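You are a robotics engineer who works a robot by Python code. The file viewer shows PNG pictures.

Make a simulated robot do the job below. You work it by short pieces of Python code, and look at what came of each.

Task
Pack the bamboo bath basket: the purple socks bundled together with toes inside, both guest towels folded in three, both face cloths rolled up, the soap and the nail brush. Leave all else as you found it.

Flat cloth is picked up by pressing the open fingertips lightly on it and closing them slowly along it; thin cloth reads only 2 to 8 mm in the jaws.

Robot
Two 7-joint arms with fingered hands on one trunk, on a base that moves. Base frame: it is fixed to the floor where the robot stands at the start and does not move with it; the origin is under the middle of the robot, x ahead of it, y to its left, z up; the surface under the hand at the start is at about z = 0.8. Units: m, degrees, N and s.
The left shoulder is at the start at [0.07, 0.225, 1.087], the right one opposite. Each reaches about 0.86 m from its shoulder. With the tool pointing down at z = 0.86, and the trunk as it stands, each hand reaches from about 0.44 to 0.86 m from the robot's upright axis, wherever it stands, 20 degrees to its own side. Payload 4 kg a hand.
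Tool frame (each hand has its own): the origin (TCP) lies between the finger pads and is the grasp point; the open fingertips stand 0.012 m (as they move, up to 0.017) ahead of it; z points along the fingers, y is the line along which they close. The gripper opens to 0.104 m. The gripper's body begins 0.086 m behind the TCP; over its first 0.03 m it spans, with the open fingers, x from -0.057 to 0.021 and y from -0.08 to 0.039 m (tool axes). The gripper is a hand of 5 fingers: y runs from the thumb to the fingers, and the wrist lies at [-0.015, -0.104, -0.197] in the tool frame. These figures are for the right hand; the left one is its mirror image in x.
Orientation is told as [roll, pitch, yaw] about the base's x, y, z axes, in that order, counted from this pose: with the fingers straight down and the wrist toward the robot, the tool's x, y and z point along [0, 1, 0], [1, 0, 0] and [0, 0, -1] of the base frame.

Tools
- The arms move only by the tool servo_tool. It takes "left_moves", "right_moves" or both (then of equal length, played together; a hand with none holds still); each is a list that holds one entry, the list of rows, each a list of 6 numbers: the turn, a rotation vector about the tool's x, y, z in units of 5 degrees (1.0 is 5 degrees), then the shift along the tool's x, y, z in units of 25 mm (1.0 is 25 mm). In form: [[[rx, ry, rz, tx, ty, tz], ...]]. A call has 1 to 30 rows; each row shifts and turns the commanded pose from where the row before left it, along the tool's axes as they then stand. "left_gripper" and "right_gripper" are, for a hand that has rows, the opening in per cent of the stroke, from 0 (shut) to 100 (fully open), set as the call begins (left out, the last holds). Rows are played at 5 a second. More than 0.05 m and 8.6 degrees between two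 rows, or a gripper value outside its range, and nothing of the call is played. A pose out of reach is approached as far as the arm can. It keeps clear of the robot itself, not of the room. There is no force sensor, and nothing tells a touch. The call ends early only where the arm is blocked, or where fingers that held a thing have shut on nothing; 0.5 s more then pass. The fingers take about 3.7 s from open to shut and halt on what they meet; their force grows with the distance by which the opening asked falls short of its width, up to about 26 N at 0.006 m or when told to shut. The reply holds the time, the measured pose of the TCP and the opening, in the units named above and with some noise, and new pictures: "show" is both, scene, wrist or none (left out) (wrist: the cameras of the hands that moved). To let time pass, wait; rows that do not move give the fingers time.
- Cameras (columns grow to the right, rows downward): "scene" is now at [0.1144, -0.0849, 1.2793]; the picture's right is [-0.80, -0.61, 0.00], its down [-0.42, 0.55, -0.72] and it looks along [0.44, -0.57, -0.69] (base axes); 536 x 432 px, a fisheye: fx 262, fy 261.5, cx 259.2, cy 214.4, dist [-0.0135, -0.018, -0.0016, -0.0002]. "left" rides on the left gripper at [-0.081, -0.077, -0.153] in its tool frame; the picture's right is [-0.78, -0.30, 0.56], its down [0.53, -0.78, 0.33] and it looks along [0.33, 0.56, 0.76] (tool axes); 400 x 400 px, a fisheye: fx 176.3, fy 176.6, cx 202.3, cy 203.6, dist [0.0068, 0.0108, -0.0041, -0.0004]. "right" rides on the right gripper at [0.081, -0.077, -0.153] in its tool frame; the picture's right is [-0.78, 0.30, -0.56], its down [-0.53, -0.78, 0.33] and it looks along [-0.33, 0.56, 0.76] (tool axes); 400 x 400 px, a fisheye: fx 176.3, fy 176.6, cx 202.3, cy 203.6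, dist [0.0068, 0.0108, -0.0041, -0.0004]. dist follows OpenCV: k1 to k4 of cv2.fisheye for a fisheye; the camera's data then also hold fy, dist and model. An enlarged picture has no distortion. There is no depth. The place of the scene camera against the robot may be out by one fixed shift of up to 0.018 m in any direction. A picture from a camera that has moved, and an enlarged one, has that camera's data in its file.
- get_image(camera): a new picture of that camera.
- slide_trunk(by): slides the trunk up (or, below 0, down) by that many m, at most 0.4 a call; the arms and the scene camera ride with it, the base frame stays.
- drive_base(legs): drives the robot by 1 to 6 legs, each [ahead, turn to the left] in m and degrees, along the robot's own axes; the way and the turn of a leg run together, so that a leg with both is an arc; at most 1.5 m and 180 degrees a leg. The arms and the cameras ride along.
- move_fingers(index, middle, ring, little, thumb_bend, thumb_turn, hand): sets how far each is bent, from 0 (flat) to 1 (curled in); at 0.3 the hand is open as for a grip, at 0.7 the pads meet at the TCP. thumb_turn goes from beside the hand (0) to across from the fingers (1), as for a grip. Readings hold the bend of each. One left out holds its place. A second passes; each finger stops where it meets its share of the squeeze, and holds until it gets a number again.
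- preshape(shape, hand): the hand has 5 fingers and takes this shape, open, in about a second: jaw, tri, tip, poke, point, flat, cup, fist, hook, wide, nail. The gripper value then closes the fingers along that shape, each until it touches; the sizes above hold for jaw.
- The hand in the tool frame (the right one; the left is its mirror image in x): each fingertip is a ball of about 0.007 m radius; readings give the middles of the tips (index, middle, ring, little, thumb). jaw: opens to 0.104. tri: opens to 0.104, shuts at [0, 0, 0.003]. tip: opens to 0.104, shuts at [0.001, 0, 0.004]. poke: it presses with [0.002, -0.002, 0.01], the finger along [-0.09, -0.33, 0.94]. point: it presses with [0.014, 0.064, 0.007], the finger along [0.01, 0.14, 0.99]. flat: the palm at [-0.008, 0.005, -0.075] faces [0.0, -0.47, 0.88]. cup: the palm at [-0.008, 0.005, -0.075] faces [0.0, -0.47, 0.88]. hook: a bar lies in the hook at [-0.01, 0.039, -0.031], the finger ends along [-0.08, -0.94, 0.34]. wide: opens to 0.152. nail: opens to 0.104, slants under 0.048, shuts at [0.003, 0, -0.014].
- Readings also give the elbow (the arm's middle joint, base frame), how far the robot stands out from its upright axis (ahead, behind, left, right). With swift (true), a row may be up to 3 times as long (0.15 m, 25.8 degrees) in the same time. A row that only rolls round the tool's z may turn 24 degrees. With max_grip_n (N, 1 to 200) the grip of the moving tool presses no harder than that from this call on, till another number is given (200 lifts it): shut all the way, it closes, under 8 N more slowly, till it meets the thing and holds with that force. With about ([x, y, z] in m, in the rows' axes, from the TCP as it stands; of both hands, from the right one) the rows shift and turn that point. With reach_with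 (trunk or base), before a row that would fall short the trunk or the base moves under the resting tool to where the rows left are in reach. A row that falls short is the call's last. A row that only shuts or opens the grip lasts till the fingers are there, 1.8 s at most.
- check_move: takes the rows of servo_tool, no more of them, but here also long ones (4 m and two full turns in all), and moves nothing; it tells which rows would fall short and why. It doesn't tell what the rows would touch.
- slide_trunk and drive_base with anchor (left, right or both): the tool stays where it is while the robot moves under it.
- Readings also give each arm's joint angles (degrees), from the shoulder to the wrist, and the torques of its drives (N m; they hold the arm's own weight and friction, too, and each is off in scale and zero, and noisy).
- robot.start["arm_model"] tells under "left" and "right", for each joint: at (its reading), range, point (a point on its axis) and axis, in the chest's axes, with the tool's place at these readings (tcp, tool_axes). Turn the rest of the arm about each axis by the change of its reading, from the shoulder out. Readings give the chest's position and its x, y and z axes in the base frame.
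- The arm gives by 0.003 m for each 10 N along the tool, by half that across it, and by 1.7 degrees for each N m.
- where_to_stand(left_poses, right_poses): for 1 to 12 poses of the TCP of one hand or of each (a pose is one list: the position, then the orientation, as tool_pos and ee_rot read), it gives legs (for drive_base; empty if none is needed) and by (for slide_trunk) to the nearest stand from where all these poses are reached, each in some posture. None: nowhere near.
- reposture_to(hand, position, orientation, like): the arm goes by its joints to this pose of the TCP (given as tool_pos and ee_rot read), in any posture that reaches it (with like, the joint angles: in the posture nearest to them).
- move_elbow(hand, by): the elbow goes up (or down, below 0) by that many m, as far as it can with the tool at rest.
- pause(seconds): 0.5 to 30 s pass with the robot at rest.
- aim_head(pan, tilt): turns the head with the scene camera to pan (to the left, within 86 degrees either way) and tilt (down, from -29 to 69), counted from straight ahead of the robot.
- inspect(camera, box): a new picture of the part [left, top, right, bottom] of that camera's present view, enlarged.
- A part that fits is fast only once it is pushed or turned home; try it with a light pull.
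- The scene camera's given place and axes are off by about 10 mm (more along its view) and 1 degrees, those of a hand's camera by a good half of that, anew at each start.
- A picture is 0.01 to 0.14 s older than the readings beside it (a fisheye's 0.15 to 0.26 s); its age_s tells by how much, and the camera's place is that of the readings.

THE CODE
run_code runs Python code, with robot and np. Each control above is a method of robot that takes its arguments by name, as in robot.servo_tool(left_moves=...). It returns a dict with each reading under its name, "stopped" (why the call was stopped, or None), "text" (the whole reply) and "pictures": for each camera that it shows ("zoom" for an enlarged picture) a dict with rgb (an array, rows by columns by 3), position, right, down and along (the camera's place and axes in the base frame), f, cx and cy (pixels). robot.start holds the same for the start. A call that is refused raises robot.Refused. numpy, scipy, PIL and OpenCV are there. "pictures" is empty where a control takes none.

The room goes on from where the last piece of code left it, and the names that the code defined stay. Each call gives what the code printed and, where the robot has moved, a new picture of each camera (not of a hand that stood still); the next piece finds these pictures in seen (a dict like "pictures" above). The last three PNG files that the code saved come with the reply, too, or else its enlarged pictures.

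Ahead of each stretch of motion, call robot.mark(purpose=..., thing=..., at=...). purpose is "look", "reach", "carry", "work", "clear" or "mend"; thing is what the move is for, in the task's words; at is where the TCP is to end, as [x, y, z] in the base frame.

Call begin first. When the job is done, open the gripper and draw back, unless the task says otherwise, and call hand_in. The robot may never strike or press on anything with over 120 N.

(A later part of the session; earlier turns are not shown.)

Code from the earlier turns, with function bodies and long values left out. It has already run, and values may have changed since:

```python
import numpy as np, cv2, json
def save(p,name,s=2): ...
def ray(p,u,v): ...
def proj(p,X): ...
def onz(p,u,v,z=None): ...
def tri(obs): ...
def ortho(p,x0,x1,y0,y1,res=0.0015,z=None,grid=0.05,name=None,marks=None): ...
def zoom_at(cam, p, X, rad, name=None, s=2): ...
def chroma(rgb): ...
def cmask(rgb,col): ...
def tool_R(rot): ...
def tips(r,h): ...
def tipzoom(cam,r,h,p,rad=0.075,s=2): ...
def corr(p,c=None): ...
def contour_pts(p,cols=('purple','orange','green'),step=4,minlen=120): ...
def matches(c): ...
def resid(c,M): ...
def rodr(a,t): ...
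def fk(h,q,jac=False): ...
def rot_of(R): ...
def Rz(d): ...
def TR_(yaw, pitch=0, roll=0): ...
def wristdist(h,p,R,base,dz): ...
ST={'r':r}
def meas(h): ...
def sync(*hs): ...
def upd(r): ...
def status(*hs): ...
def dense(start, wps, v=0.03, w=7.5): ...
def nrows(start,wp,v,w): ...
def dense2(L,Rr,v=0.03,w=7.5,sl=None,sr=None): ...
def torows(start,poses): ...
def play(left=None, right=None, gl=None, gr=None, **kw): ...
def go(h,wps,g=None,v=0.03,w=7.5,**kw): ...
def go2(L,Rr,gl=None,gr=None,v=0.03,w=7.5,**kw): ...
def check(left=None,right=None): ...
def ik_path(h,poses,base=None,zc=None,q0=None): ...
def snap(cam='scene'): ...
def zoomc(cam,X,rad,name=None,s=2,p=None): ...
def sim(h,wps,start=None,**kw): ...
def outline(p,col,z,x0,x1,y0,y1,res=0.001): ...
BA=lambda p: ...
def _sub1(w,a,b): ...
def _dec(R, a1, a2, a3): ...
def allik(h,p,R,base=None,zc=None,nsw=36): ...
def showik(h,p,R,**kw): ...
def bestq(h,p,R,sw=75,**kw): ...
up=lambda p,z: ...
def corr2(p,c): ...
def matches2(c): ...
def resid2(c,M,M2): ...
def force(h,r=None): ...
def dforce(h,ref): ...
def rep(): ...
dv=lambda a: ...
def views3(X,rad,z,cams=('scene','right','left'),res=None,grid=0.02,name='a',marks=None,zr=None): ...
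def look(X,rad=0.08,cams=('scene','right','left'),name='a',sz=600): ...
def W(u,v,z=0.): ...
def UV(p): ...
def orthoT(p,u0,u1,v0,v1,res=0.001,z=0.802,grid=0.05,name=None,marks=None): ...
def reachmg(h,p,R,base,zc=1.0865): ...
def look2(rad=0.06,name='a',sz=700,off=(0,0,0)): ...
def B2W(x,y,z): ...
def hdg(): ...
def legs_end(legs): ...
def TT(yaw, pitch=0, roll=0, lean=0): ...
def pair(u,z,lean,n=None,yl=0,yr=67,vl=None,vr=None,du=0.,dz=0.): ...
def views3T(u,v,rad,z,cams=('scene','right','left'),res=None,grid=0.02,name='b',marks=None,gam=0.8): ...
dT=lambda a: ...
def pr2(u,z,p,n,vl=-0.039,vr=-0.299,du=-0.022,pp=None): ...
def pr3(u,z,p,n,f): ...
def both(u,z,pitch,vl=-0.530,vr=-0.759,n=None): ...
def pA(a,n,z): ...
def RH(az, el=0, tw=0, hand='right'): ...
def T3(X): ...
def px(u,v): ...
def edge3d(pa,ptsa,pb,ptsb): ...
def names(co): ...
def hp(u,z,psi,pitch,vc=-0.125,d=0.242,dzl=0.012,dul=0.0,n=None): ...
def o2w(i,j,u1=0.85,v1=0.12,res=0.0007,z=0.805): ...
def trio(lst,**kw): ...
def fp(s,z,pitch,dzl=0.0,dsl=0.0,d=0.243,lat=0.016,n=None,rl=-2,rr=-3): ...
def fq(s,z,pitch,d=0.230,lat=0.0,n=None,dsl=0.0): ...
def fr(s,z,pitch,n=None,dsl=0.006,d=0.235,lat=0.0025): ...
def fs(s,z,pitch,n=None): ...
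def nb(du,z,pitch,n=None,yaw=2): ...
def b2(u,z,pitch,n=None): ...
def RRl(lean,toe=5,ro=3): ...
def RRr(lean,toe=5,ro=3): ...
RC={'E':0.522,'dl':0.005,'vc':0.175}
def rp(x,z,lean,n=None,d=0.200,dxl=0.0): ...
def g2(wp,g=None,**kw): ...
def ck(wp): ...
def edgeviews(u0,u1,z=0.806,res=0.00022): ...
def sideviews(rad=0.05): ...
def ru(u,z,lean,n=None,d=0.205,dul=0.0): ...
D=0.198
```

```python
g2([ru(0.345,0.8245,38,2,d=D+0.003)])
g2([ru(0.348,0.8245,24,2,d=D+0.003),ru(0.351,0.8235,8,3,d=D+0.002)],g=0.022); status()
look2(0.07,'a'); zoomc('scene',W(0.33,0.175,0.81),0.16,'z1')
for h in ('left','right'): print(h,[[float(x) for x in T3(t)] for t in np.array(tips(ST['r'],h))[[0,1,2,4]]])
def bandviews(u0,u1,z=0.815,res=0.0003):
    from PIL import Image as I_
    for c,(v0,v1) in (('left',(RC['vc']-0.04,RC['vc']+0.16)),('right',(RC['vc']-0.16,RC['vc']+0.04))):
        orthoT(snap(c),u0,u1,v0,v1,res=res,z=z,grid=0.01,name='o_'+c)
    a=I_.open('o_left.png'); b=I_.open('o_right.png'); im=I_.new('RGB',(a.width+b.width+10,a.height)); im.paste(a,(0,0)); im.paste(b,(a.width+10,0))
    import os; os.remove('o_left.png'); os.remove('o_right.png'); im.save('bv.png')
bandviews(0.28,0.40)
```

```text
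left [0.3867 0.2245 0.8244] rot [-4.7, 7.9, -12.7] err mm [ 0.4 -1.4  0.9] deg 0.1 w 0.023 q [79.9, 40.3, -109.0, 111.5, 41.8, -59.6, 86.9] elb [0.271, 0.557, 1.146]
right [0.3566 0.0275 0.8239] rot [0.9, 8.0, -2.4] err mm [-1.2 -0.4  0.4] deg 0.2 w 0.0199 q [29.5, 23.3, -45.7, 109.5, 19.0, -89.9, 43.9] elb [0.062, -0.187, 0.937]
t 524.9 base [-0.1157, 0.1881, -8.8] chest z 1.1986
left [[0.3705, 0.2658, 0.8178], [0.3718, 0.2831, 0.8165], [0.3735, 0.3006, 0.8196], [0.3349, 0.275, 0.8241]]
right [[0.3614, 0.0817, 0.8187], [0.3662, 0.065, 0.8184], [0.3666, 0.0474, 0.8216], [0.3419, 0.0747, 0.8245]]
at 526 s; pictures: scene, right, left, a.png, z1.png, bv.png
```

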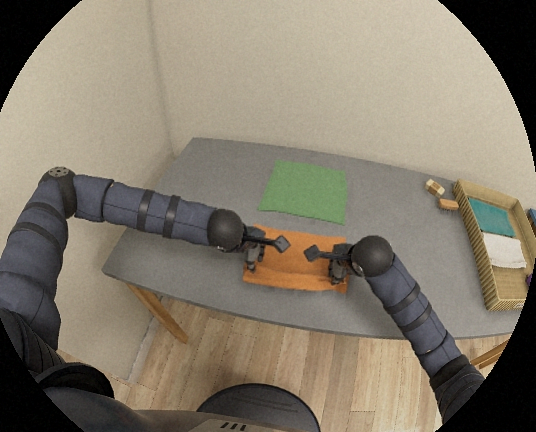

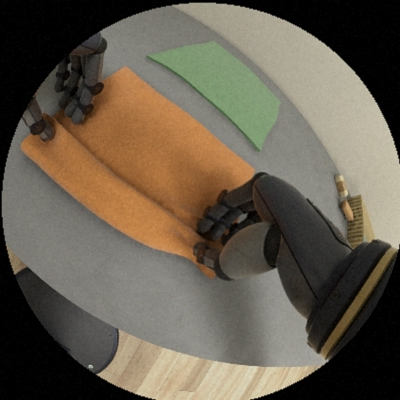

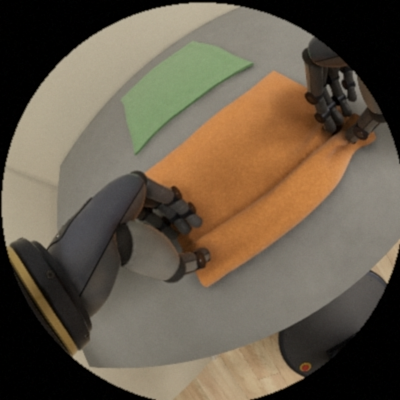

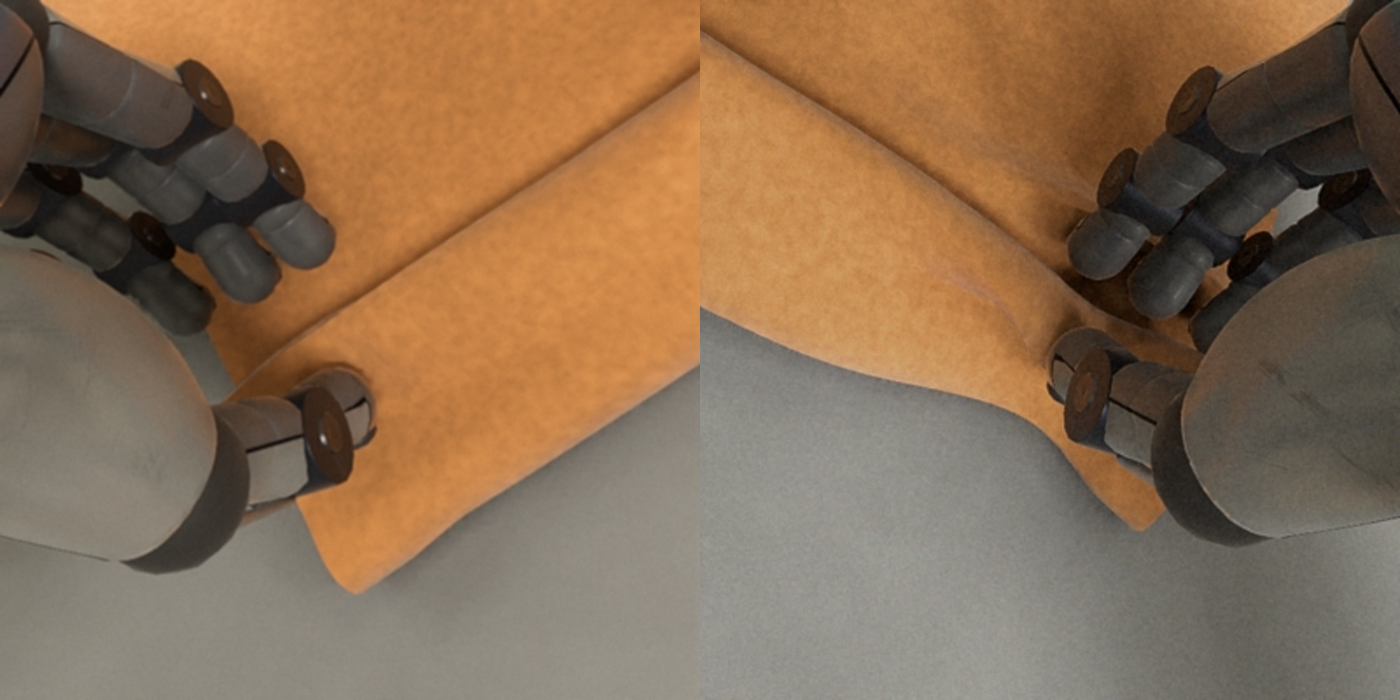

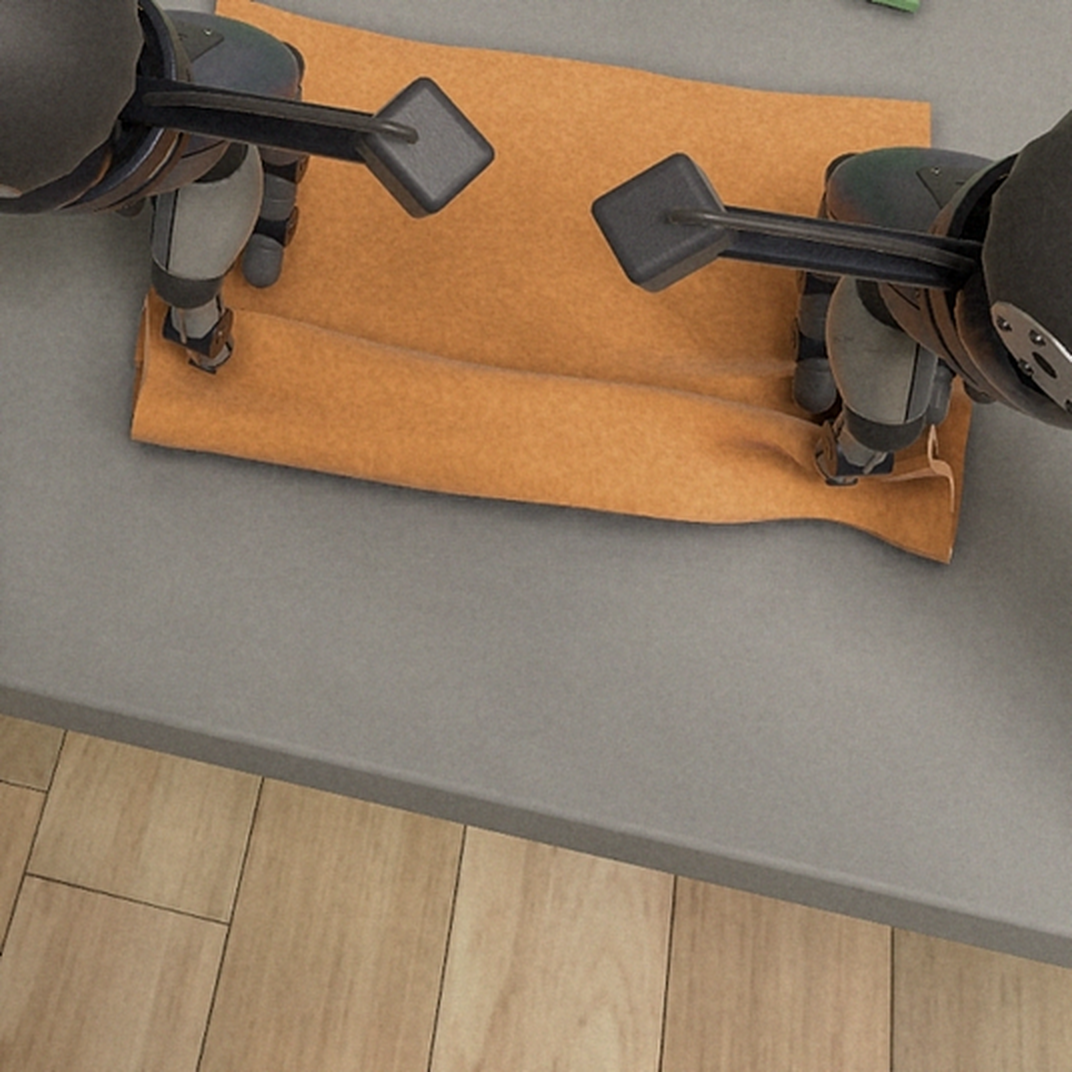

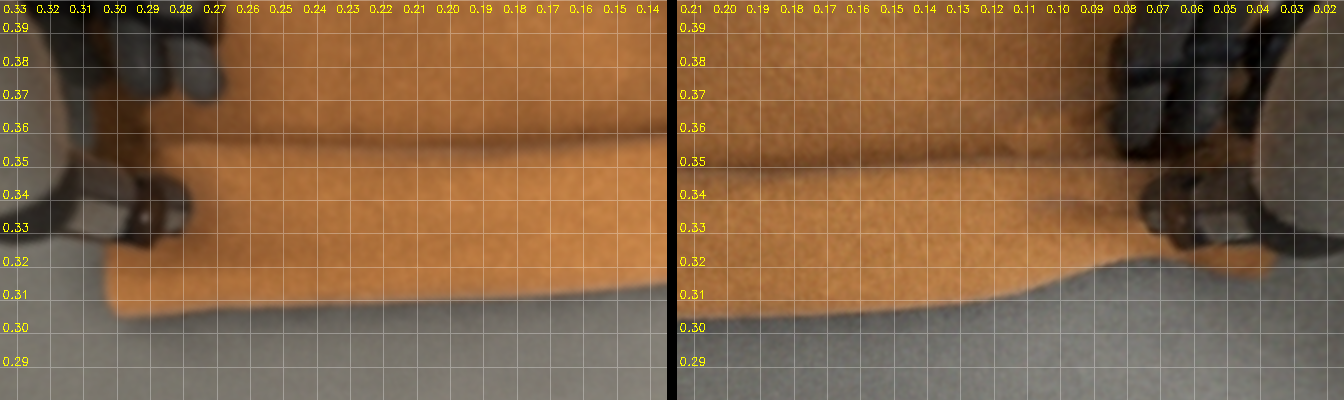

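```python
g2([ru(0.349,0.828,4,3,d=D+0.002),ru(0.345,0.843,0,3,d=D)],g=0.036); status()
look2(0.07,'a',off=(0,0,-0.02)); zoomc('scene',W(0.33,0.175,0.81),0.16,'z1')
for h in ('left','right'): print(h,[[float(x) for x in T3(t)] for t in np.array(tips(ST['r'],h))[[0,1,2,4]]])
bandviews(0.28,0.40)
```

```text
left [0.3804 0.2241 0.8432] rot [-4.1, -0.2, -12.7] err mm [ 0.2 -1.6  0.2] deg 0.2 w 0.0355 q [78.5, 42.5, -108.2, 118.8, 29.6, -64.6, 93.6] elb [0.264, 0.568, 1.142]
right [0.3517 0.0294 0.8423] rot [-0.1, -0.1, -2.5] err mm [-0.3 -0.3 -0.7] deg 0.2 w 0.0371 q [27.0, 25.2, -47.2, 116.5, 11.4, -88.2, 46.5] elb [0.047, -0.194, 0.933]
t 527.3 base [-0.1157, 0.1881, -8.8] chest z 1.1986
left [[0.3719, 0.2635, 0.8401], [0.3743, 0.2803, 0.8385], [0.3748, 0.2984, 0.841], [0.321, 0.275, 0.8412]]
right [[0.3697, 0.084, 0.838], [0.3707, 0.0666, 0.8388], [0.3727, 0.0501, 0.8426], [0.3189, 0.0729, 0.8393]]
at 527 s; pictures: scene, right, left, a.png, z1.png, bv.png
```

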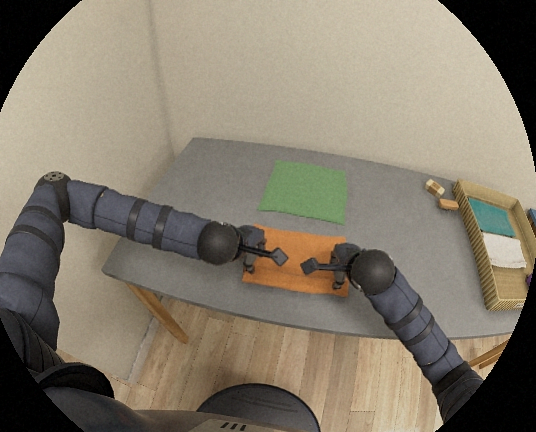

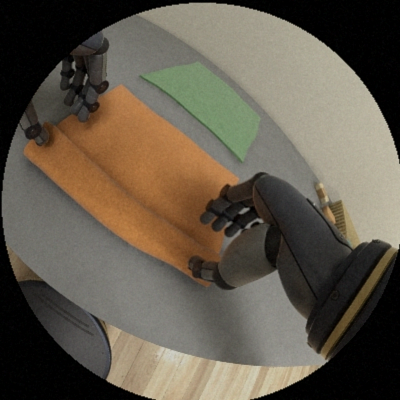

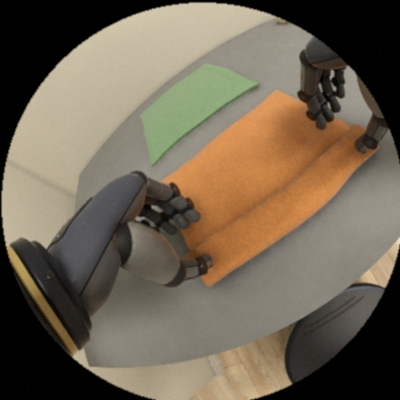

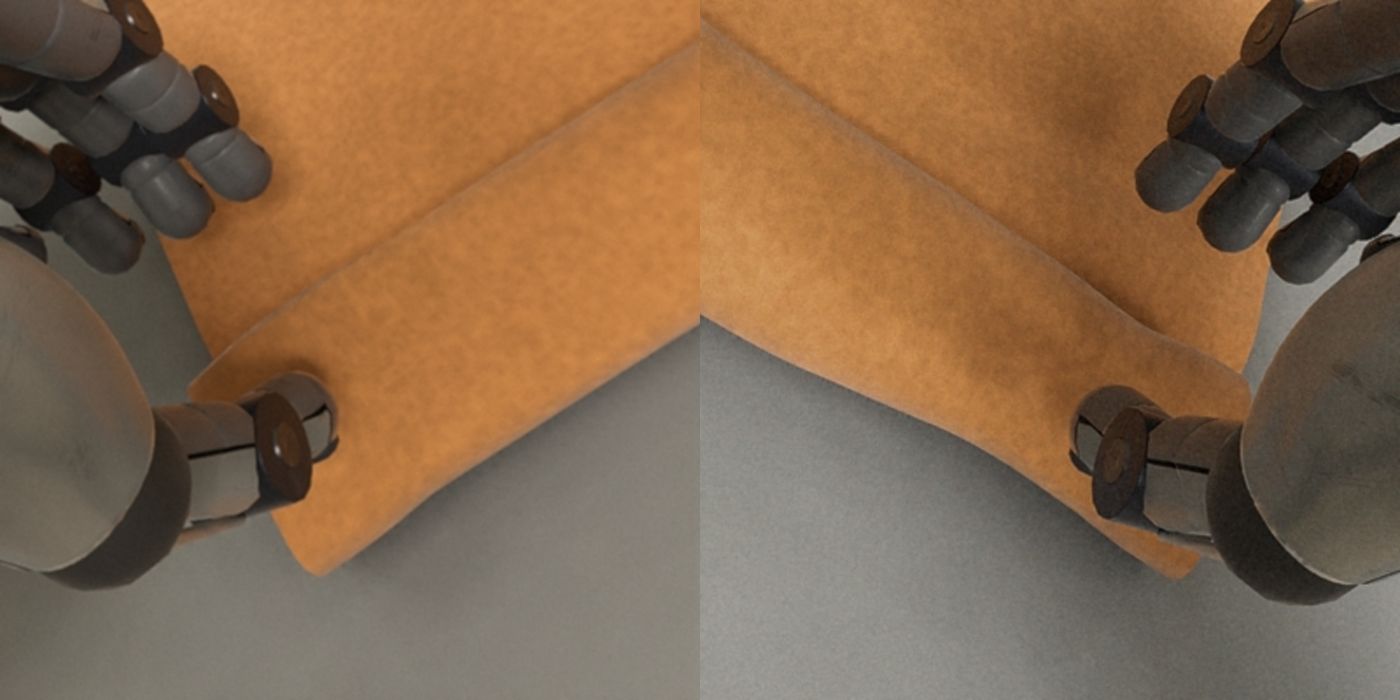

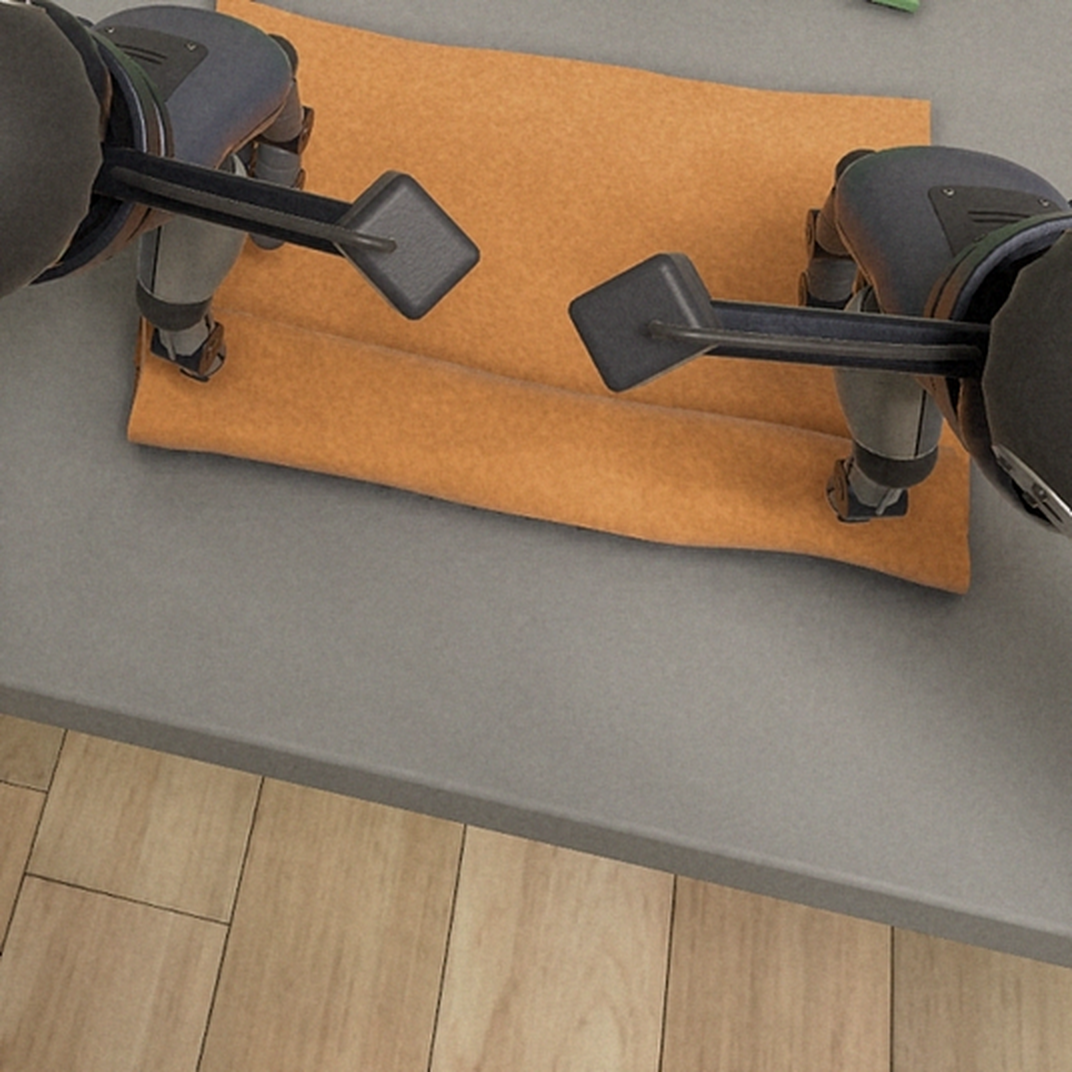

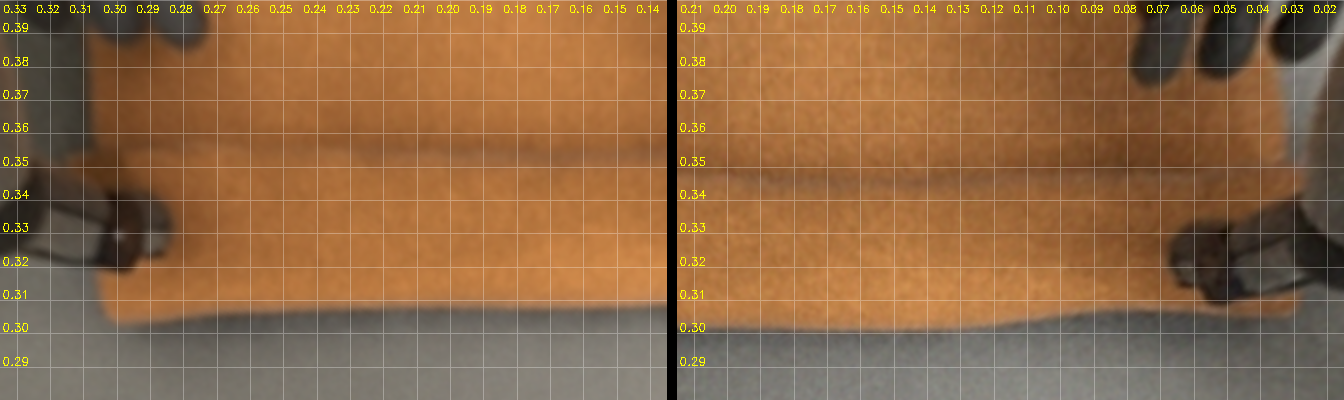

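```python
status()
RC['dl']=-0.003
robot.mark(purpose='work',thing='orange face cloth',at=[float(x) for x in ru(0.378,0.83,38)[1][0]])
ref={h:force(h)[1] for h in ('left','right')}
g2([ru(0.316,0.838,-8,2,d=D),ru(0.316,0.8142,-14,3,d=D)],g=0.029); rep()
look2(0.06,'a')
```

```text
left [0.3804 0.2241 0.8432] rot [-4.1, -0.2, -12.7] err mm [ 0.2 -1.6  0.2] deg 0.2 w 0.0355 q [78.5, 42.5, -108.2, 118.8, 29.6, -64.6, 93.6] elb [0.264, 0.568, 1.142]
right [0.3517 0.0294 0.8423] rot [-0.1, -0.1, -2.5] err mm [-0.3 -0.3 -0.7] deg 0.2 w 0.0371 q [27.0, 25.2, -47.2, 116.5, 11.4, -88.2, 46.5] elb [0.047, -0.194, 0.933]
t 527.3 base [-0.1157, 0.1881, -8.8] chest z 1.1986
left z 0.8176 err [-0.8 -2.2  3.4] F [ 4.6 -2.9  2.1] tipz [0.8115 0.8118 0.8024] w 0.0296 [-2.7, -14.3, -12.9]
right z 0.8173 err [-1.  -0.1  3.1] F [5.1 1.6 4.3] tipz [0.8124 0.8121 0.803 ] w 0.0293 [-1.1, -14.2, -2.3]
at 529 s; pictures: scene, right, left, a.png
```

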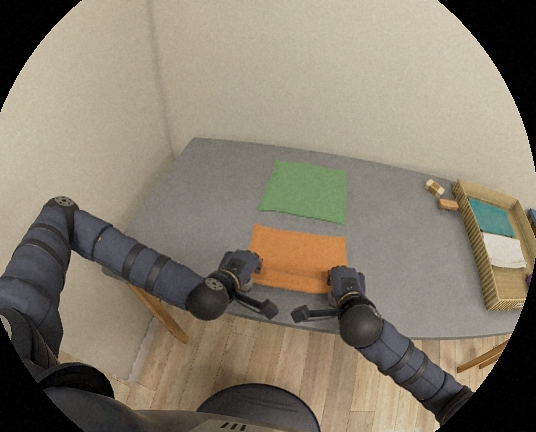

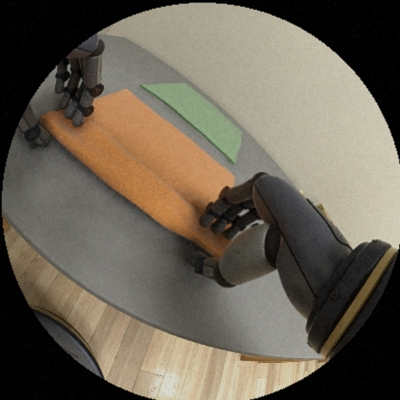

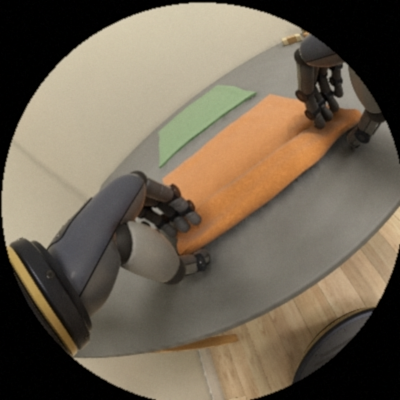

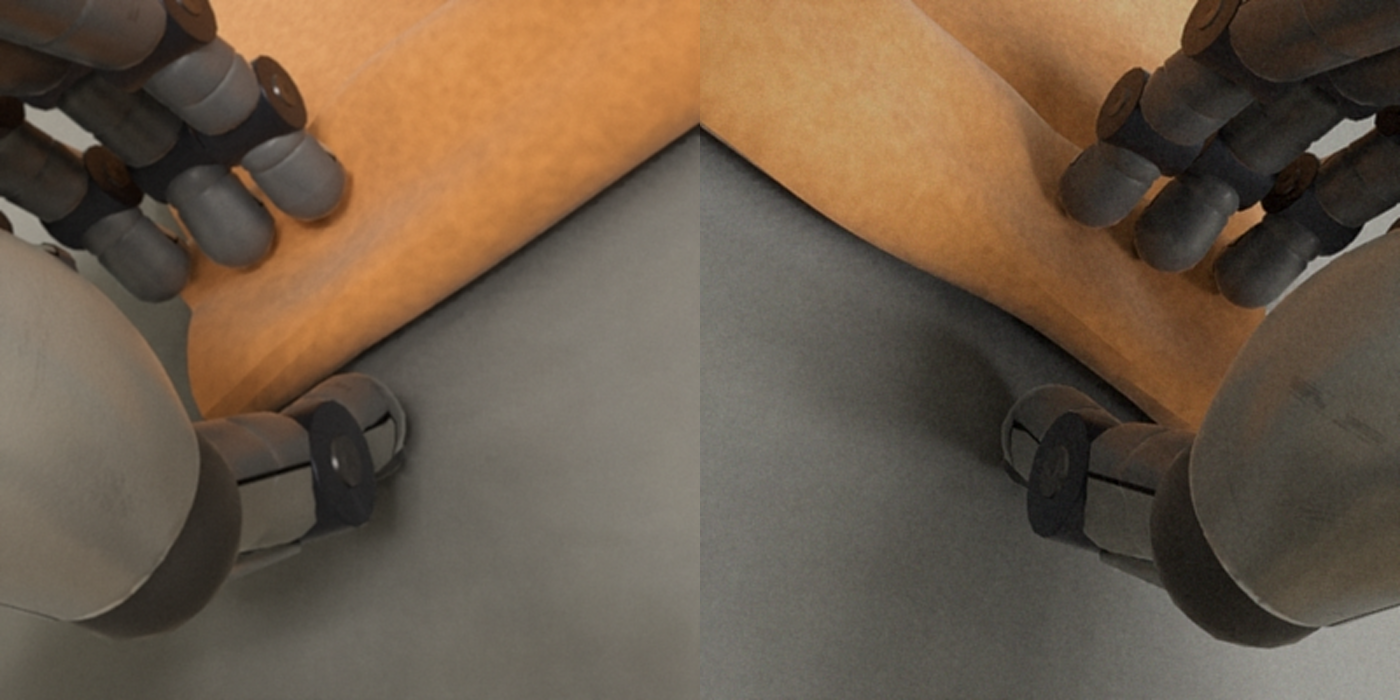

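```python
g2([ru(0.328,0.8145,-19,7,d=D)],g=0.0); rep()
g2([ru(0.331,0.827,-5,2,d=D),ru(0.343,0.839,12,2,d=D+0.002),ru(0.362,0.839,28,2,d=D+0.003),ru(0.380,0.830,38,2,d=D+0.003)]); status()
look2(0.07,'a'); zoomc('scene',W(0.37,0.175,0.81),0.16,'z1')
```

```text
left z 0.8171 err [-0.5 -2.   2.6] F [ 4.5 -2.8  3.3] tipz [0.8076 0.8079 0.8033] w 0.0 [-2.3, -19.1, -12.9]
right z 0.8181 err [-1.3  1.1  3.6] F [5.1 1.9 4.8] tipz [0.8081 0.8088 0.8033] w 0.0 [-1.4, -19.3, -2.2]
left [0.4102 0.2215 0.831 ] rot [-7.8, 37.7, -14.0] err mm [ 0.1 -1.7  1. ] deg 0.2 w 0.0 q [81.4, 29.7, -103.8, 80.4, 90.3, -66.9, 50.1] elb [0.297, 0.5, 1.15]
right [0.3857 0.0237 0.8294] rot [4.0, 38.0, -1.2] err mm [-0.8  0.1 -0.6] deg 0.2 w 0.0 q [46.5, 12.8, -43.2, 75.8, 42.2, -103.5, 33.4] elb [0.152, -0.142, 0.986]
t 533.1 base [-0.1157, 0.1881, -8.8] chest z 1.1991
at 533 s; pictures: scene, right, left, a.png, z1.png
```

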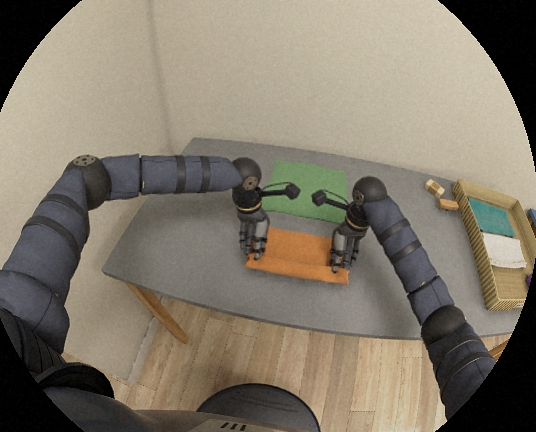

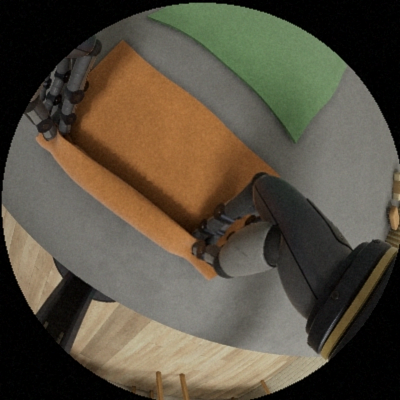

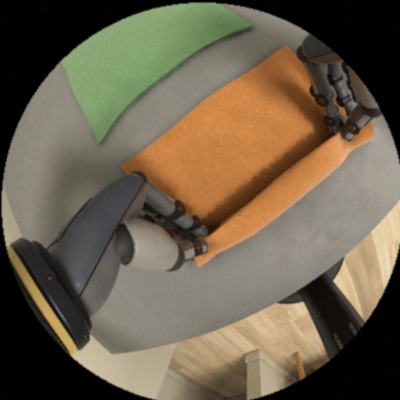

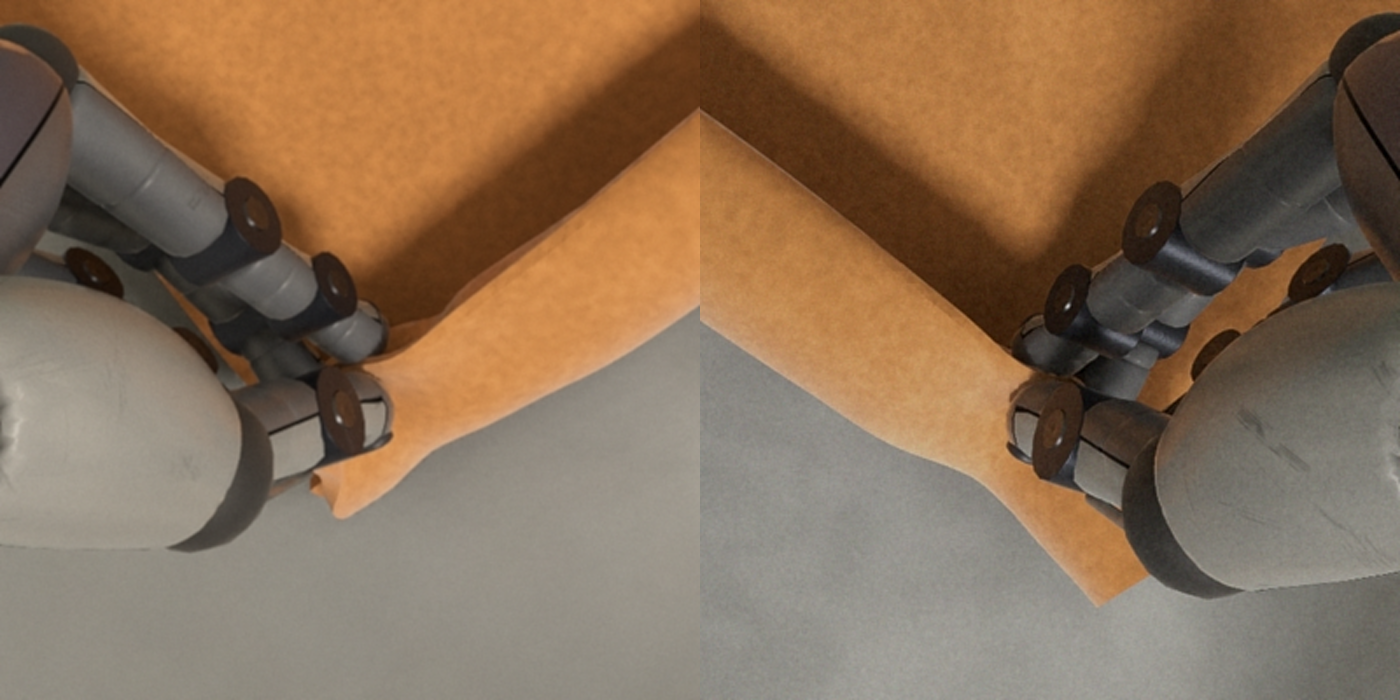

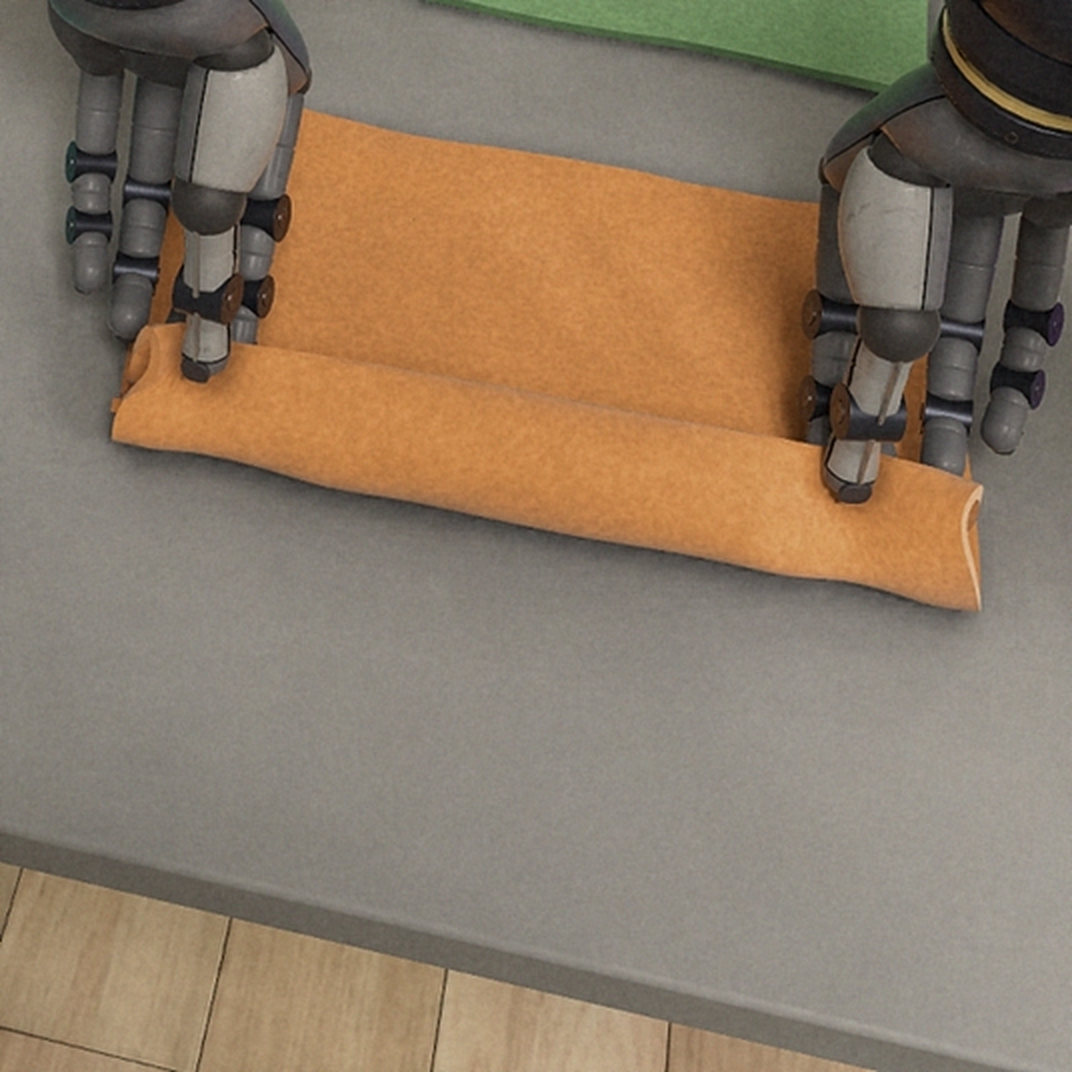

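```python
g2([ru(0.391,0.828,38,2,d=D+0.003)])
g2([ru(0.395,0.829,24,2,d=D+0.003),ru(0.398,0.833,10,4,d=D+0.002),ru(0.390,0.852,0,3,d=D)],g=0.036); status()
look2(0.07,'a',off=(0,0,-0.02)); zoomc('scene',W(0.38,0.175,0.81),0.16,'z1')
bandviews(0.32,0.50,z=0.818)
```

```text
left [0.4202 0.2185 0.8517] rot [-4.1, 0.2, -12.6] err mm [ 0.4 -1.9 -0.3] deg 0.2 w 0.0355 q [82.9, 40.0, -109.7, 111.5, 35.7, -59.4, 90.2] elb [0.274, 0.555, 1.16]
right [0.3956 0.0246 0.8527] rot [0.1, 0.0, -2.5] err mm [-1.   0.8  0.7] deg 0.1 w 0.0367 q [35.0, 24.8, -49.3, 108.7, 16.8, -85.3, 46.9] elb [0.083, -0.197, 0.956]
t 537.0 base [-0.1157, 0.1881, -8.8] chest z 1.1991
at 537 s; pictures: scene, right, left, a.png, z1.png, bv.png
```

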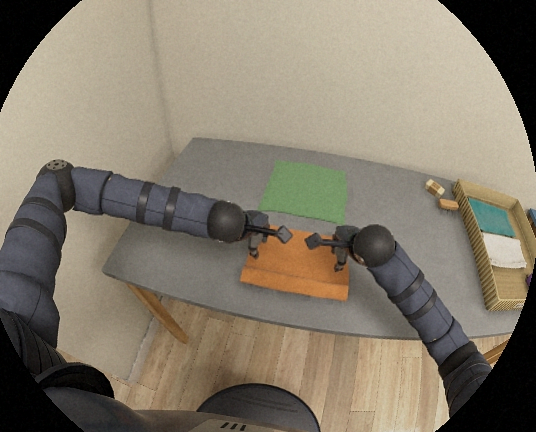

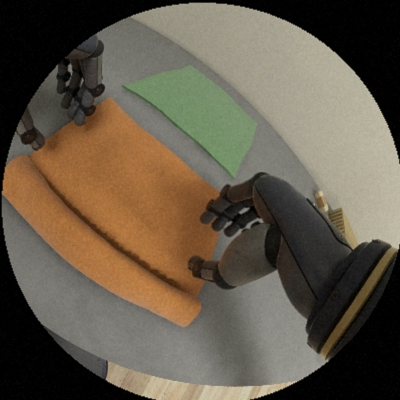

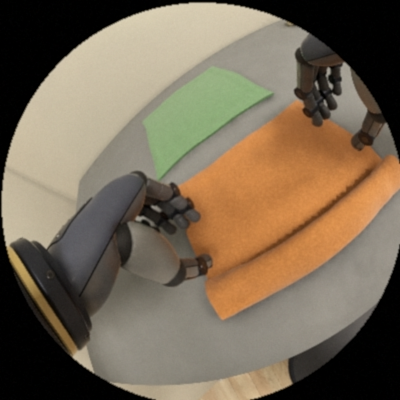

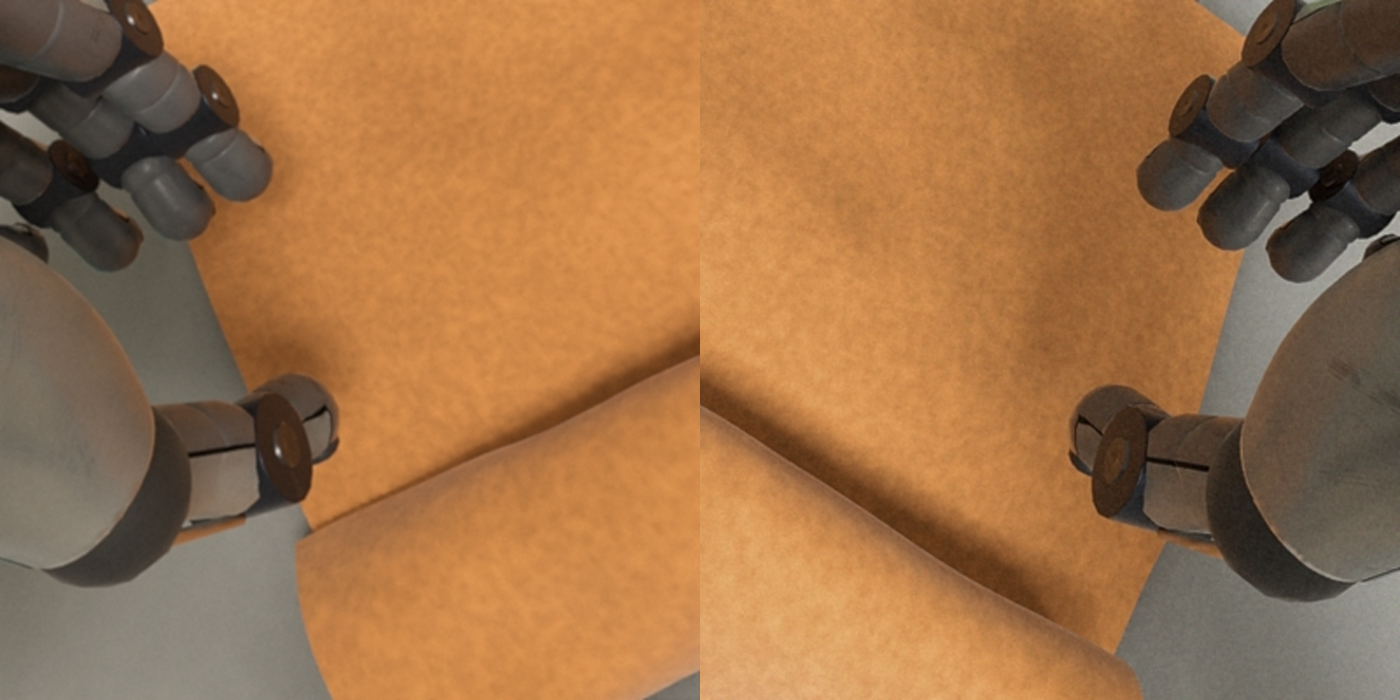

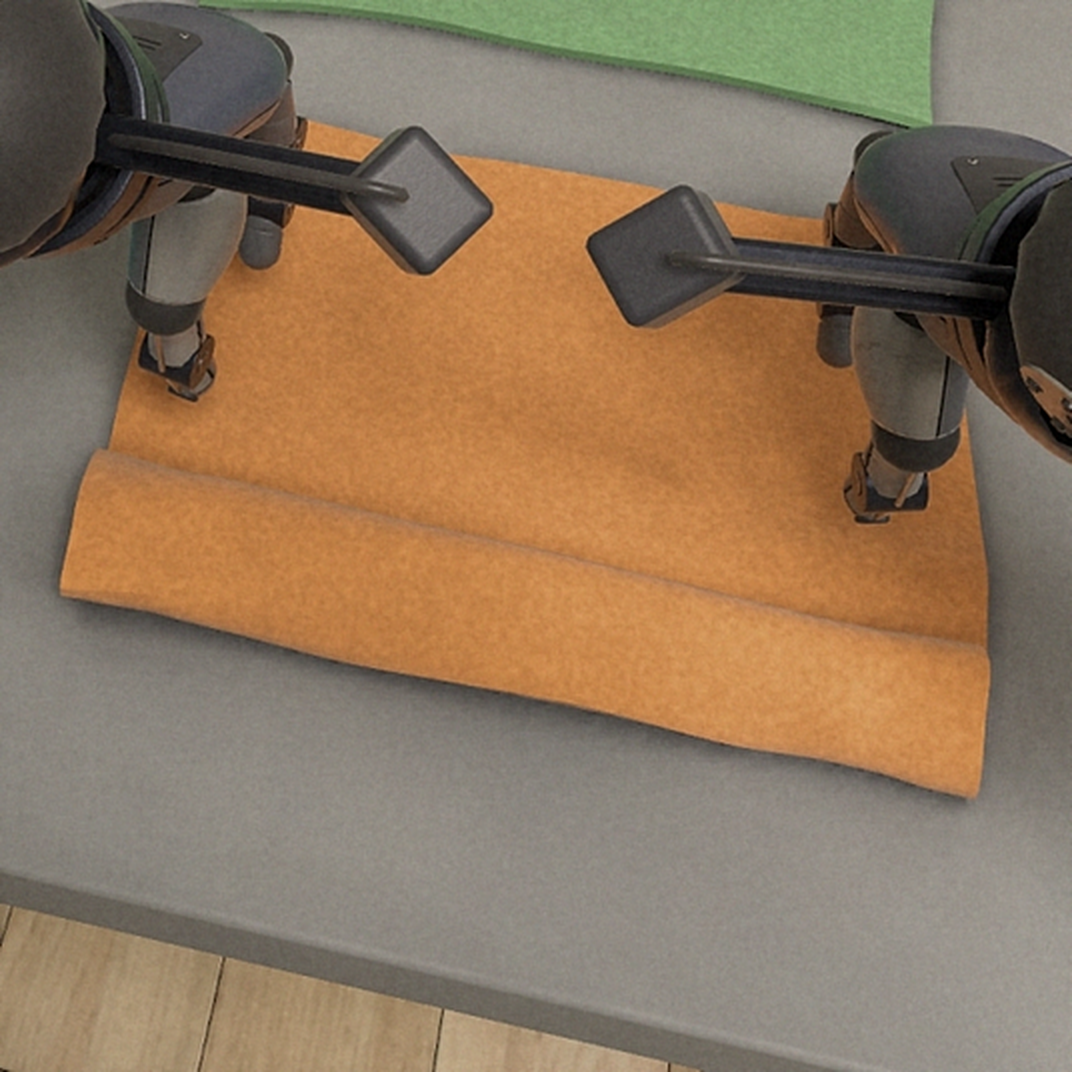

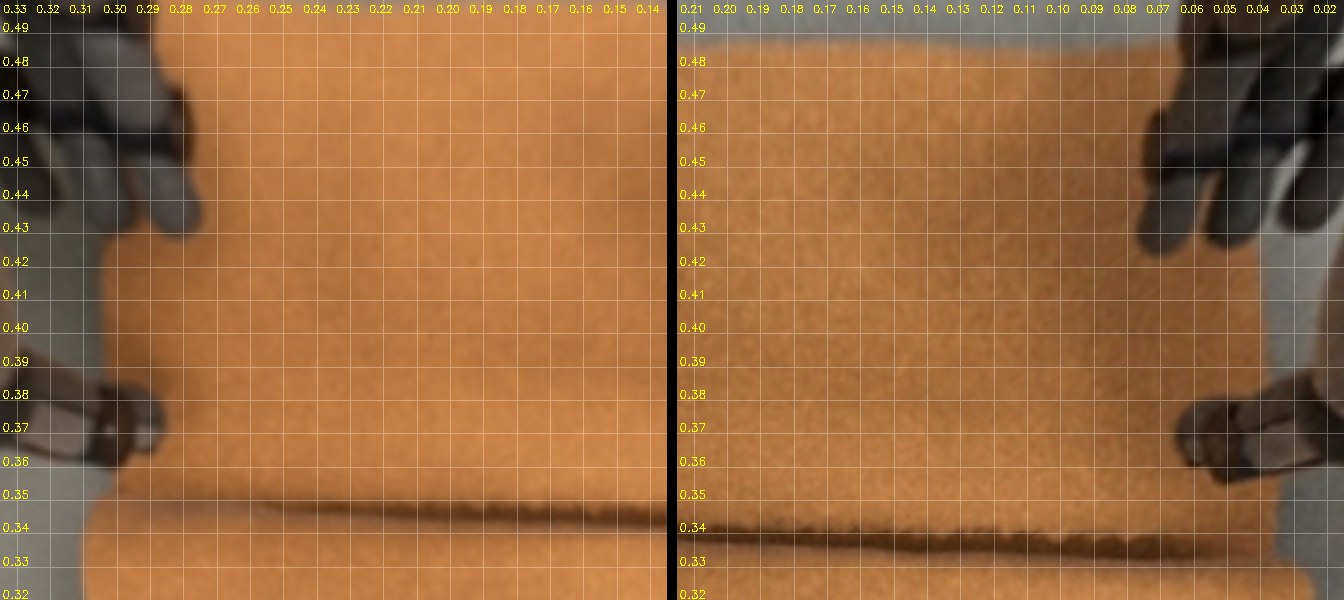

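```python
bandviews(0.26,0.37,z=0.818)
orthoT(snap('scene'),0.22,0.54,0.01,0.35,res=0.0004,z=0.812,grid=0.02,name='o1')
zoomc('scene',W(0.30,0.05,0.815),0.04,'z2')
```

```text
at 537 s; pictures: bv.png, o1.png, z2.png
```

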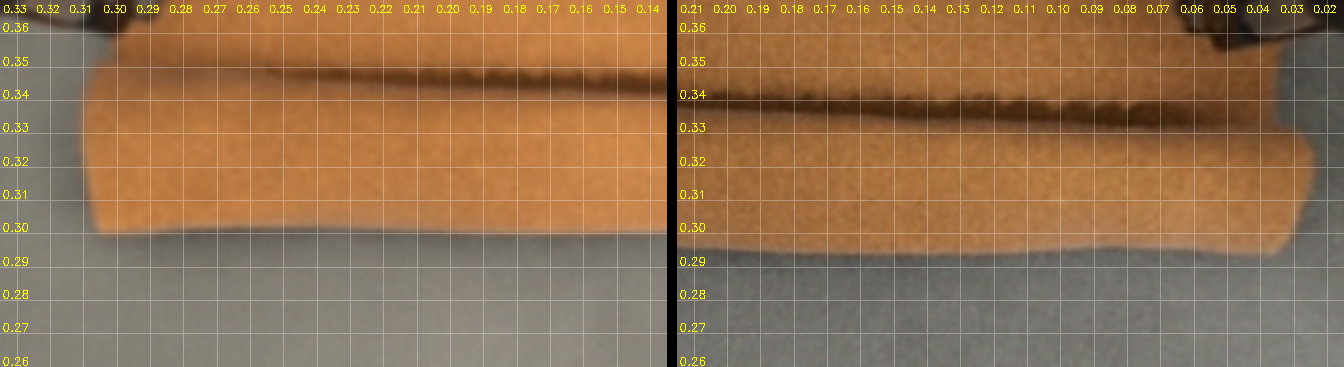

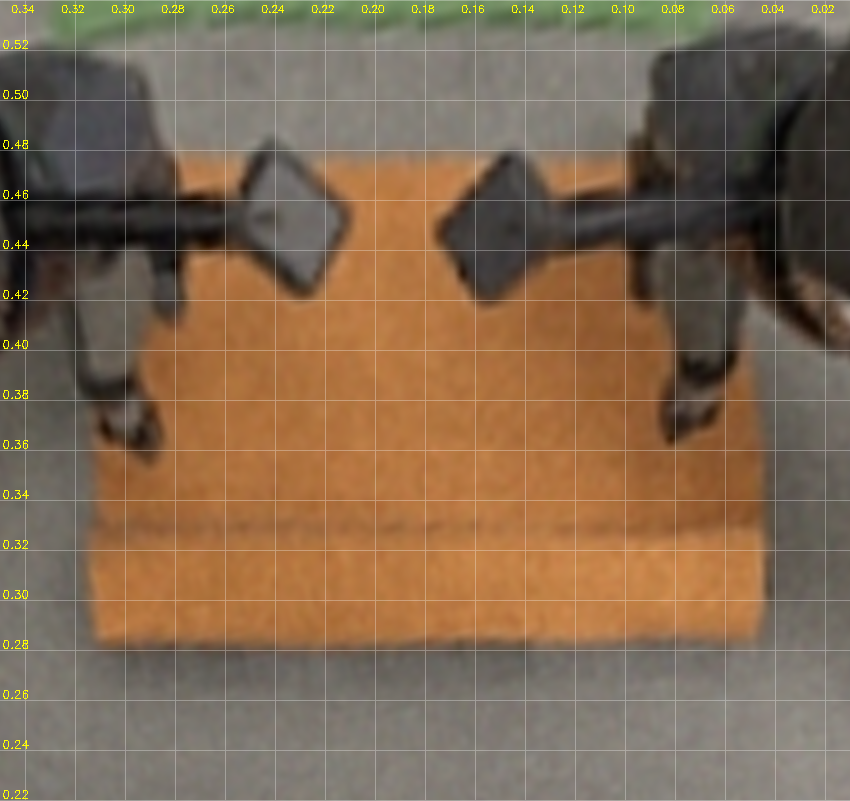

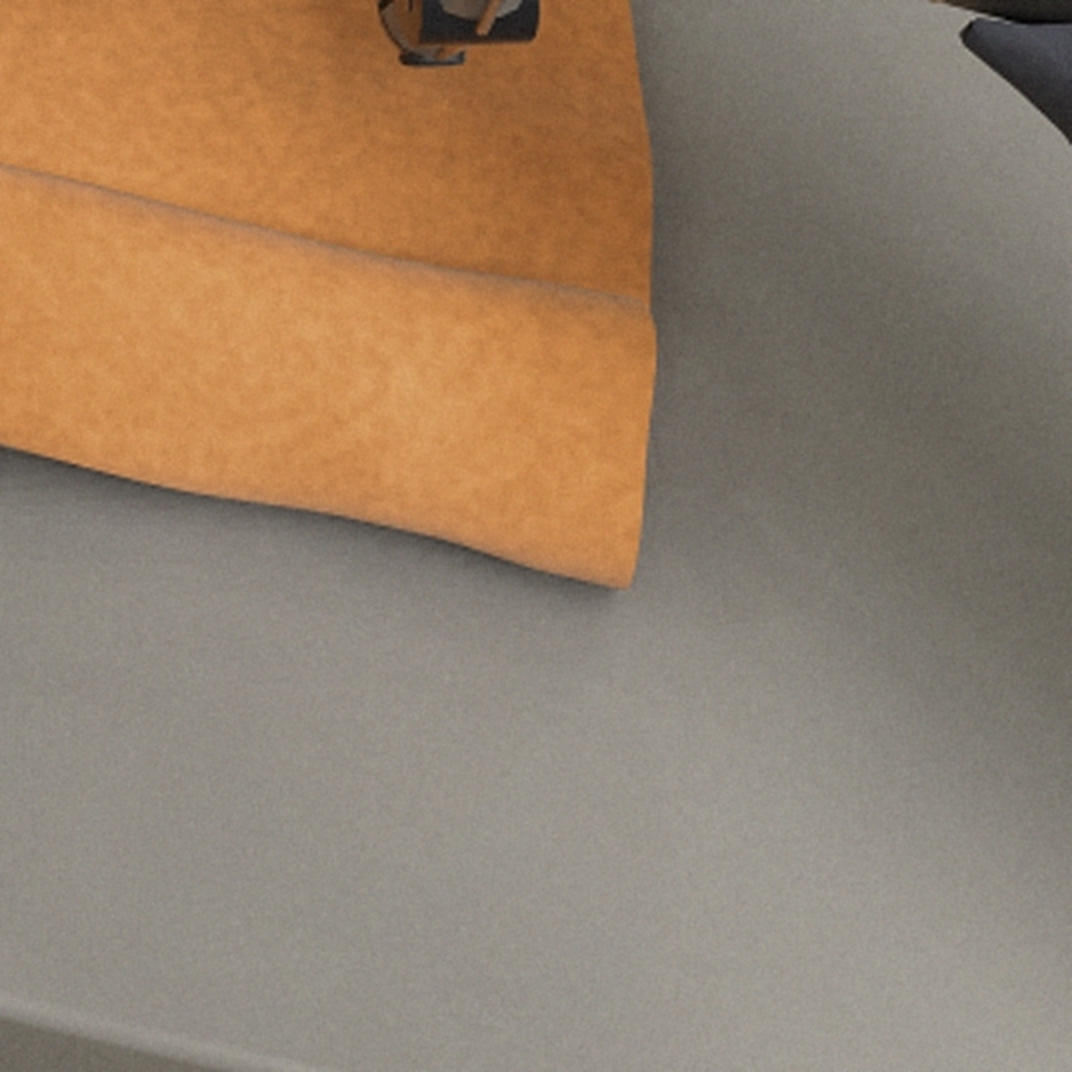

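```python
RC['dl']=0.002; RC['vc']=0.171
robot.mark(purpose='mend',thing='orange face cloth',at=[float(x) for x in ru(0.395,0.826,38)[1][0]])
g2([ru(0.345,0.856,-5,2,d=D),ru(0.305,0.845,-10,2,d=D),ru(0.305,0.8142,-14,3,d=D)],g=0.027); rep()
look2(0.06,'a')
```

```text
left z 0.8176 err [-0.7 -2.2  3.4] F [ 4.2 -1.8  3.7] tipz [0.8123 0.8108 0.8029] w 0.0238 [-3.0, -14.1, -12.8]
right z 0.8171 err [-1.8  1.2  2.9] F [4.8 2.  3.9] tipz [0.8124 0.8111 0.8028] w 0.0261 [-1.0, -14.2, -2.4]
at 539 s; pictures: scene, right, left, a.png
```

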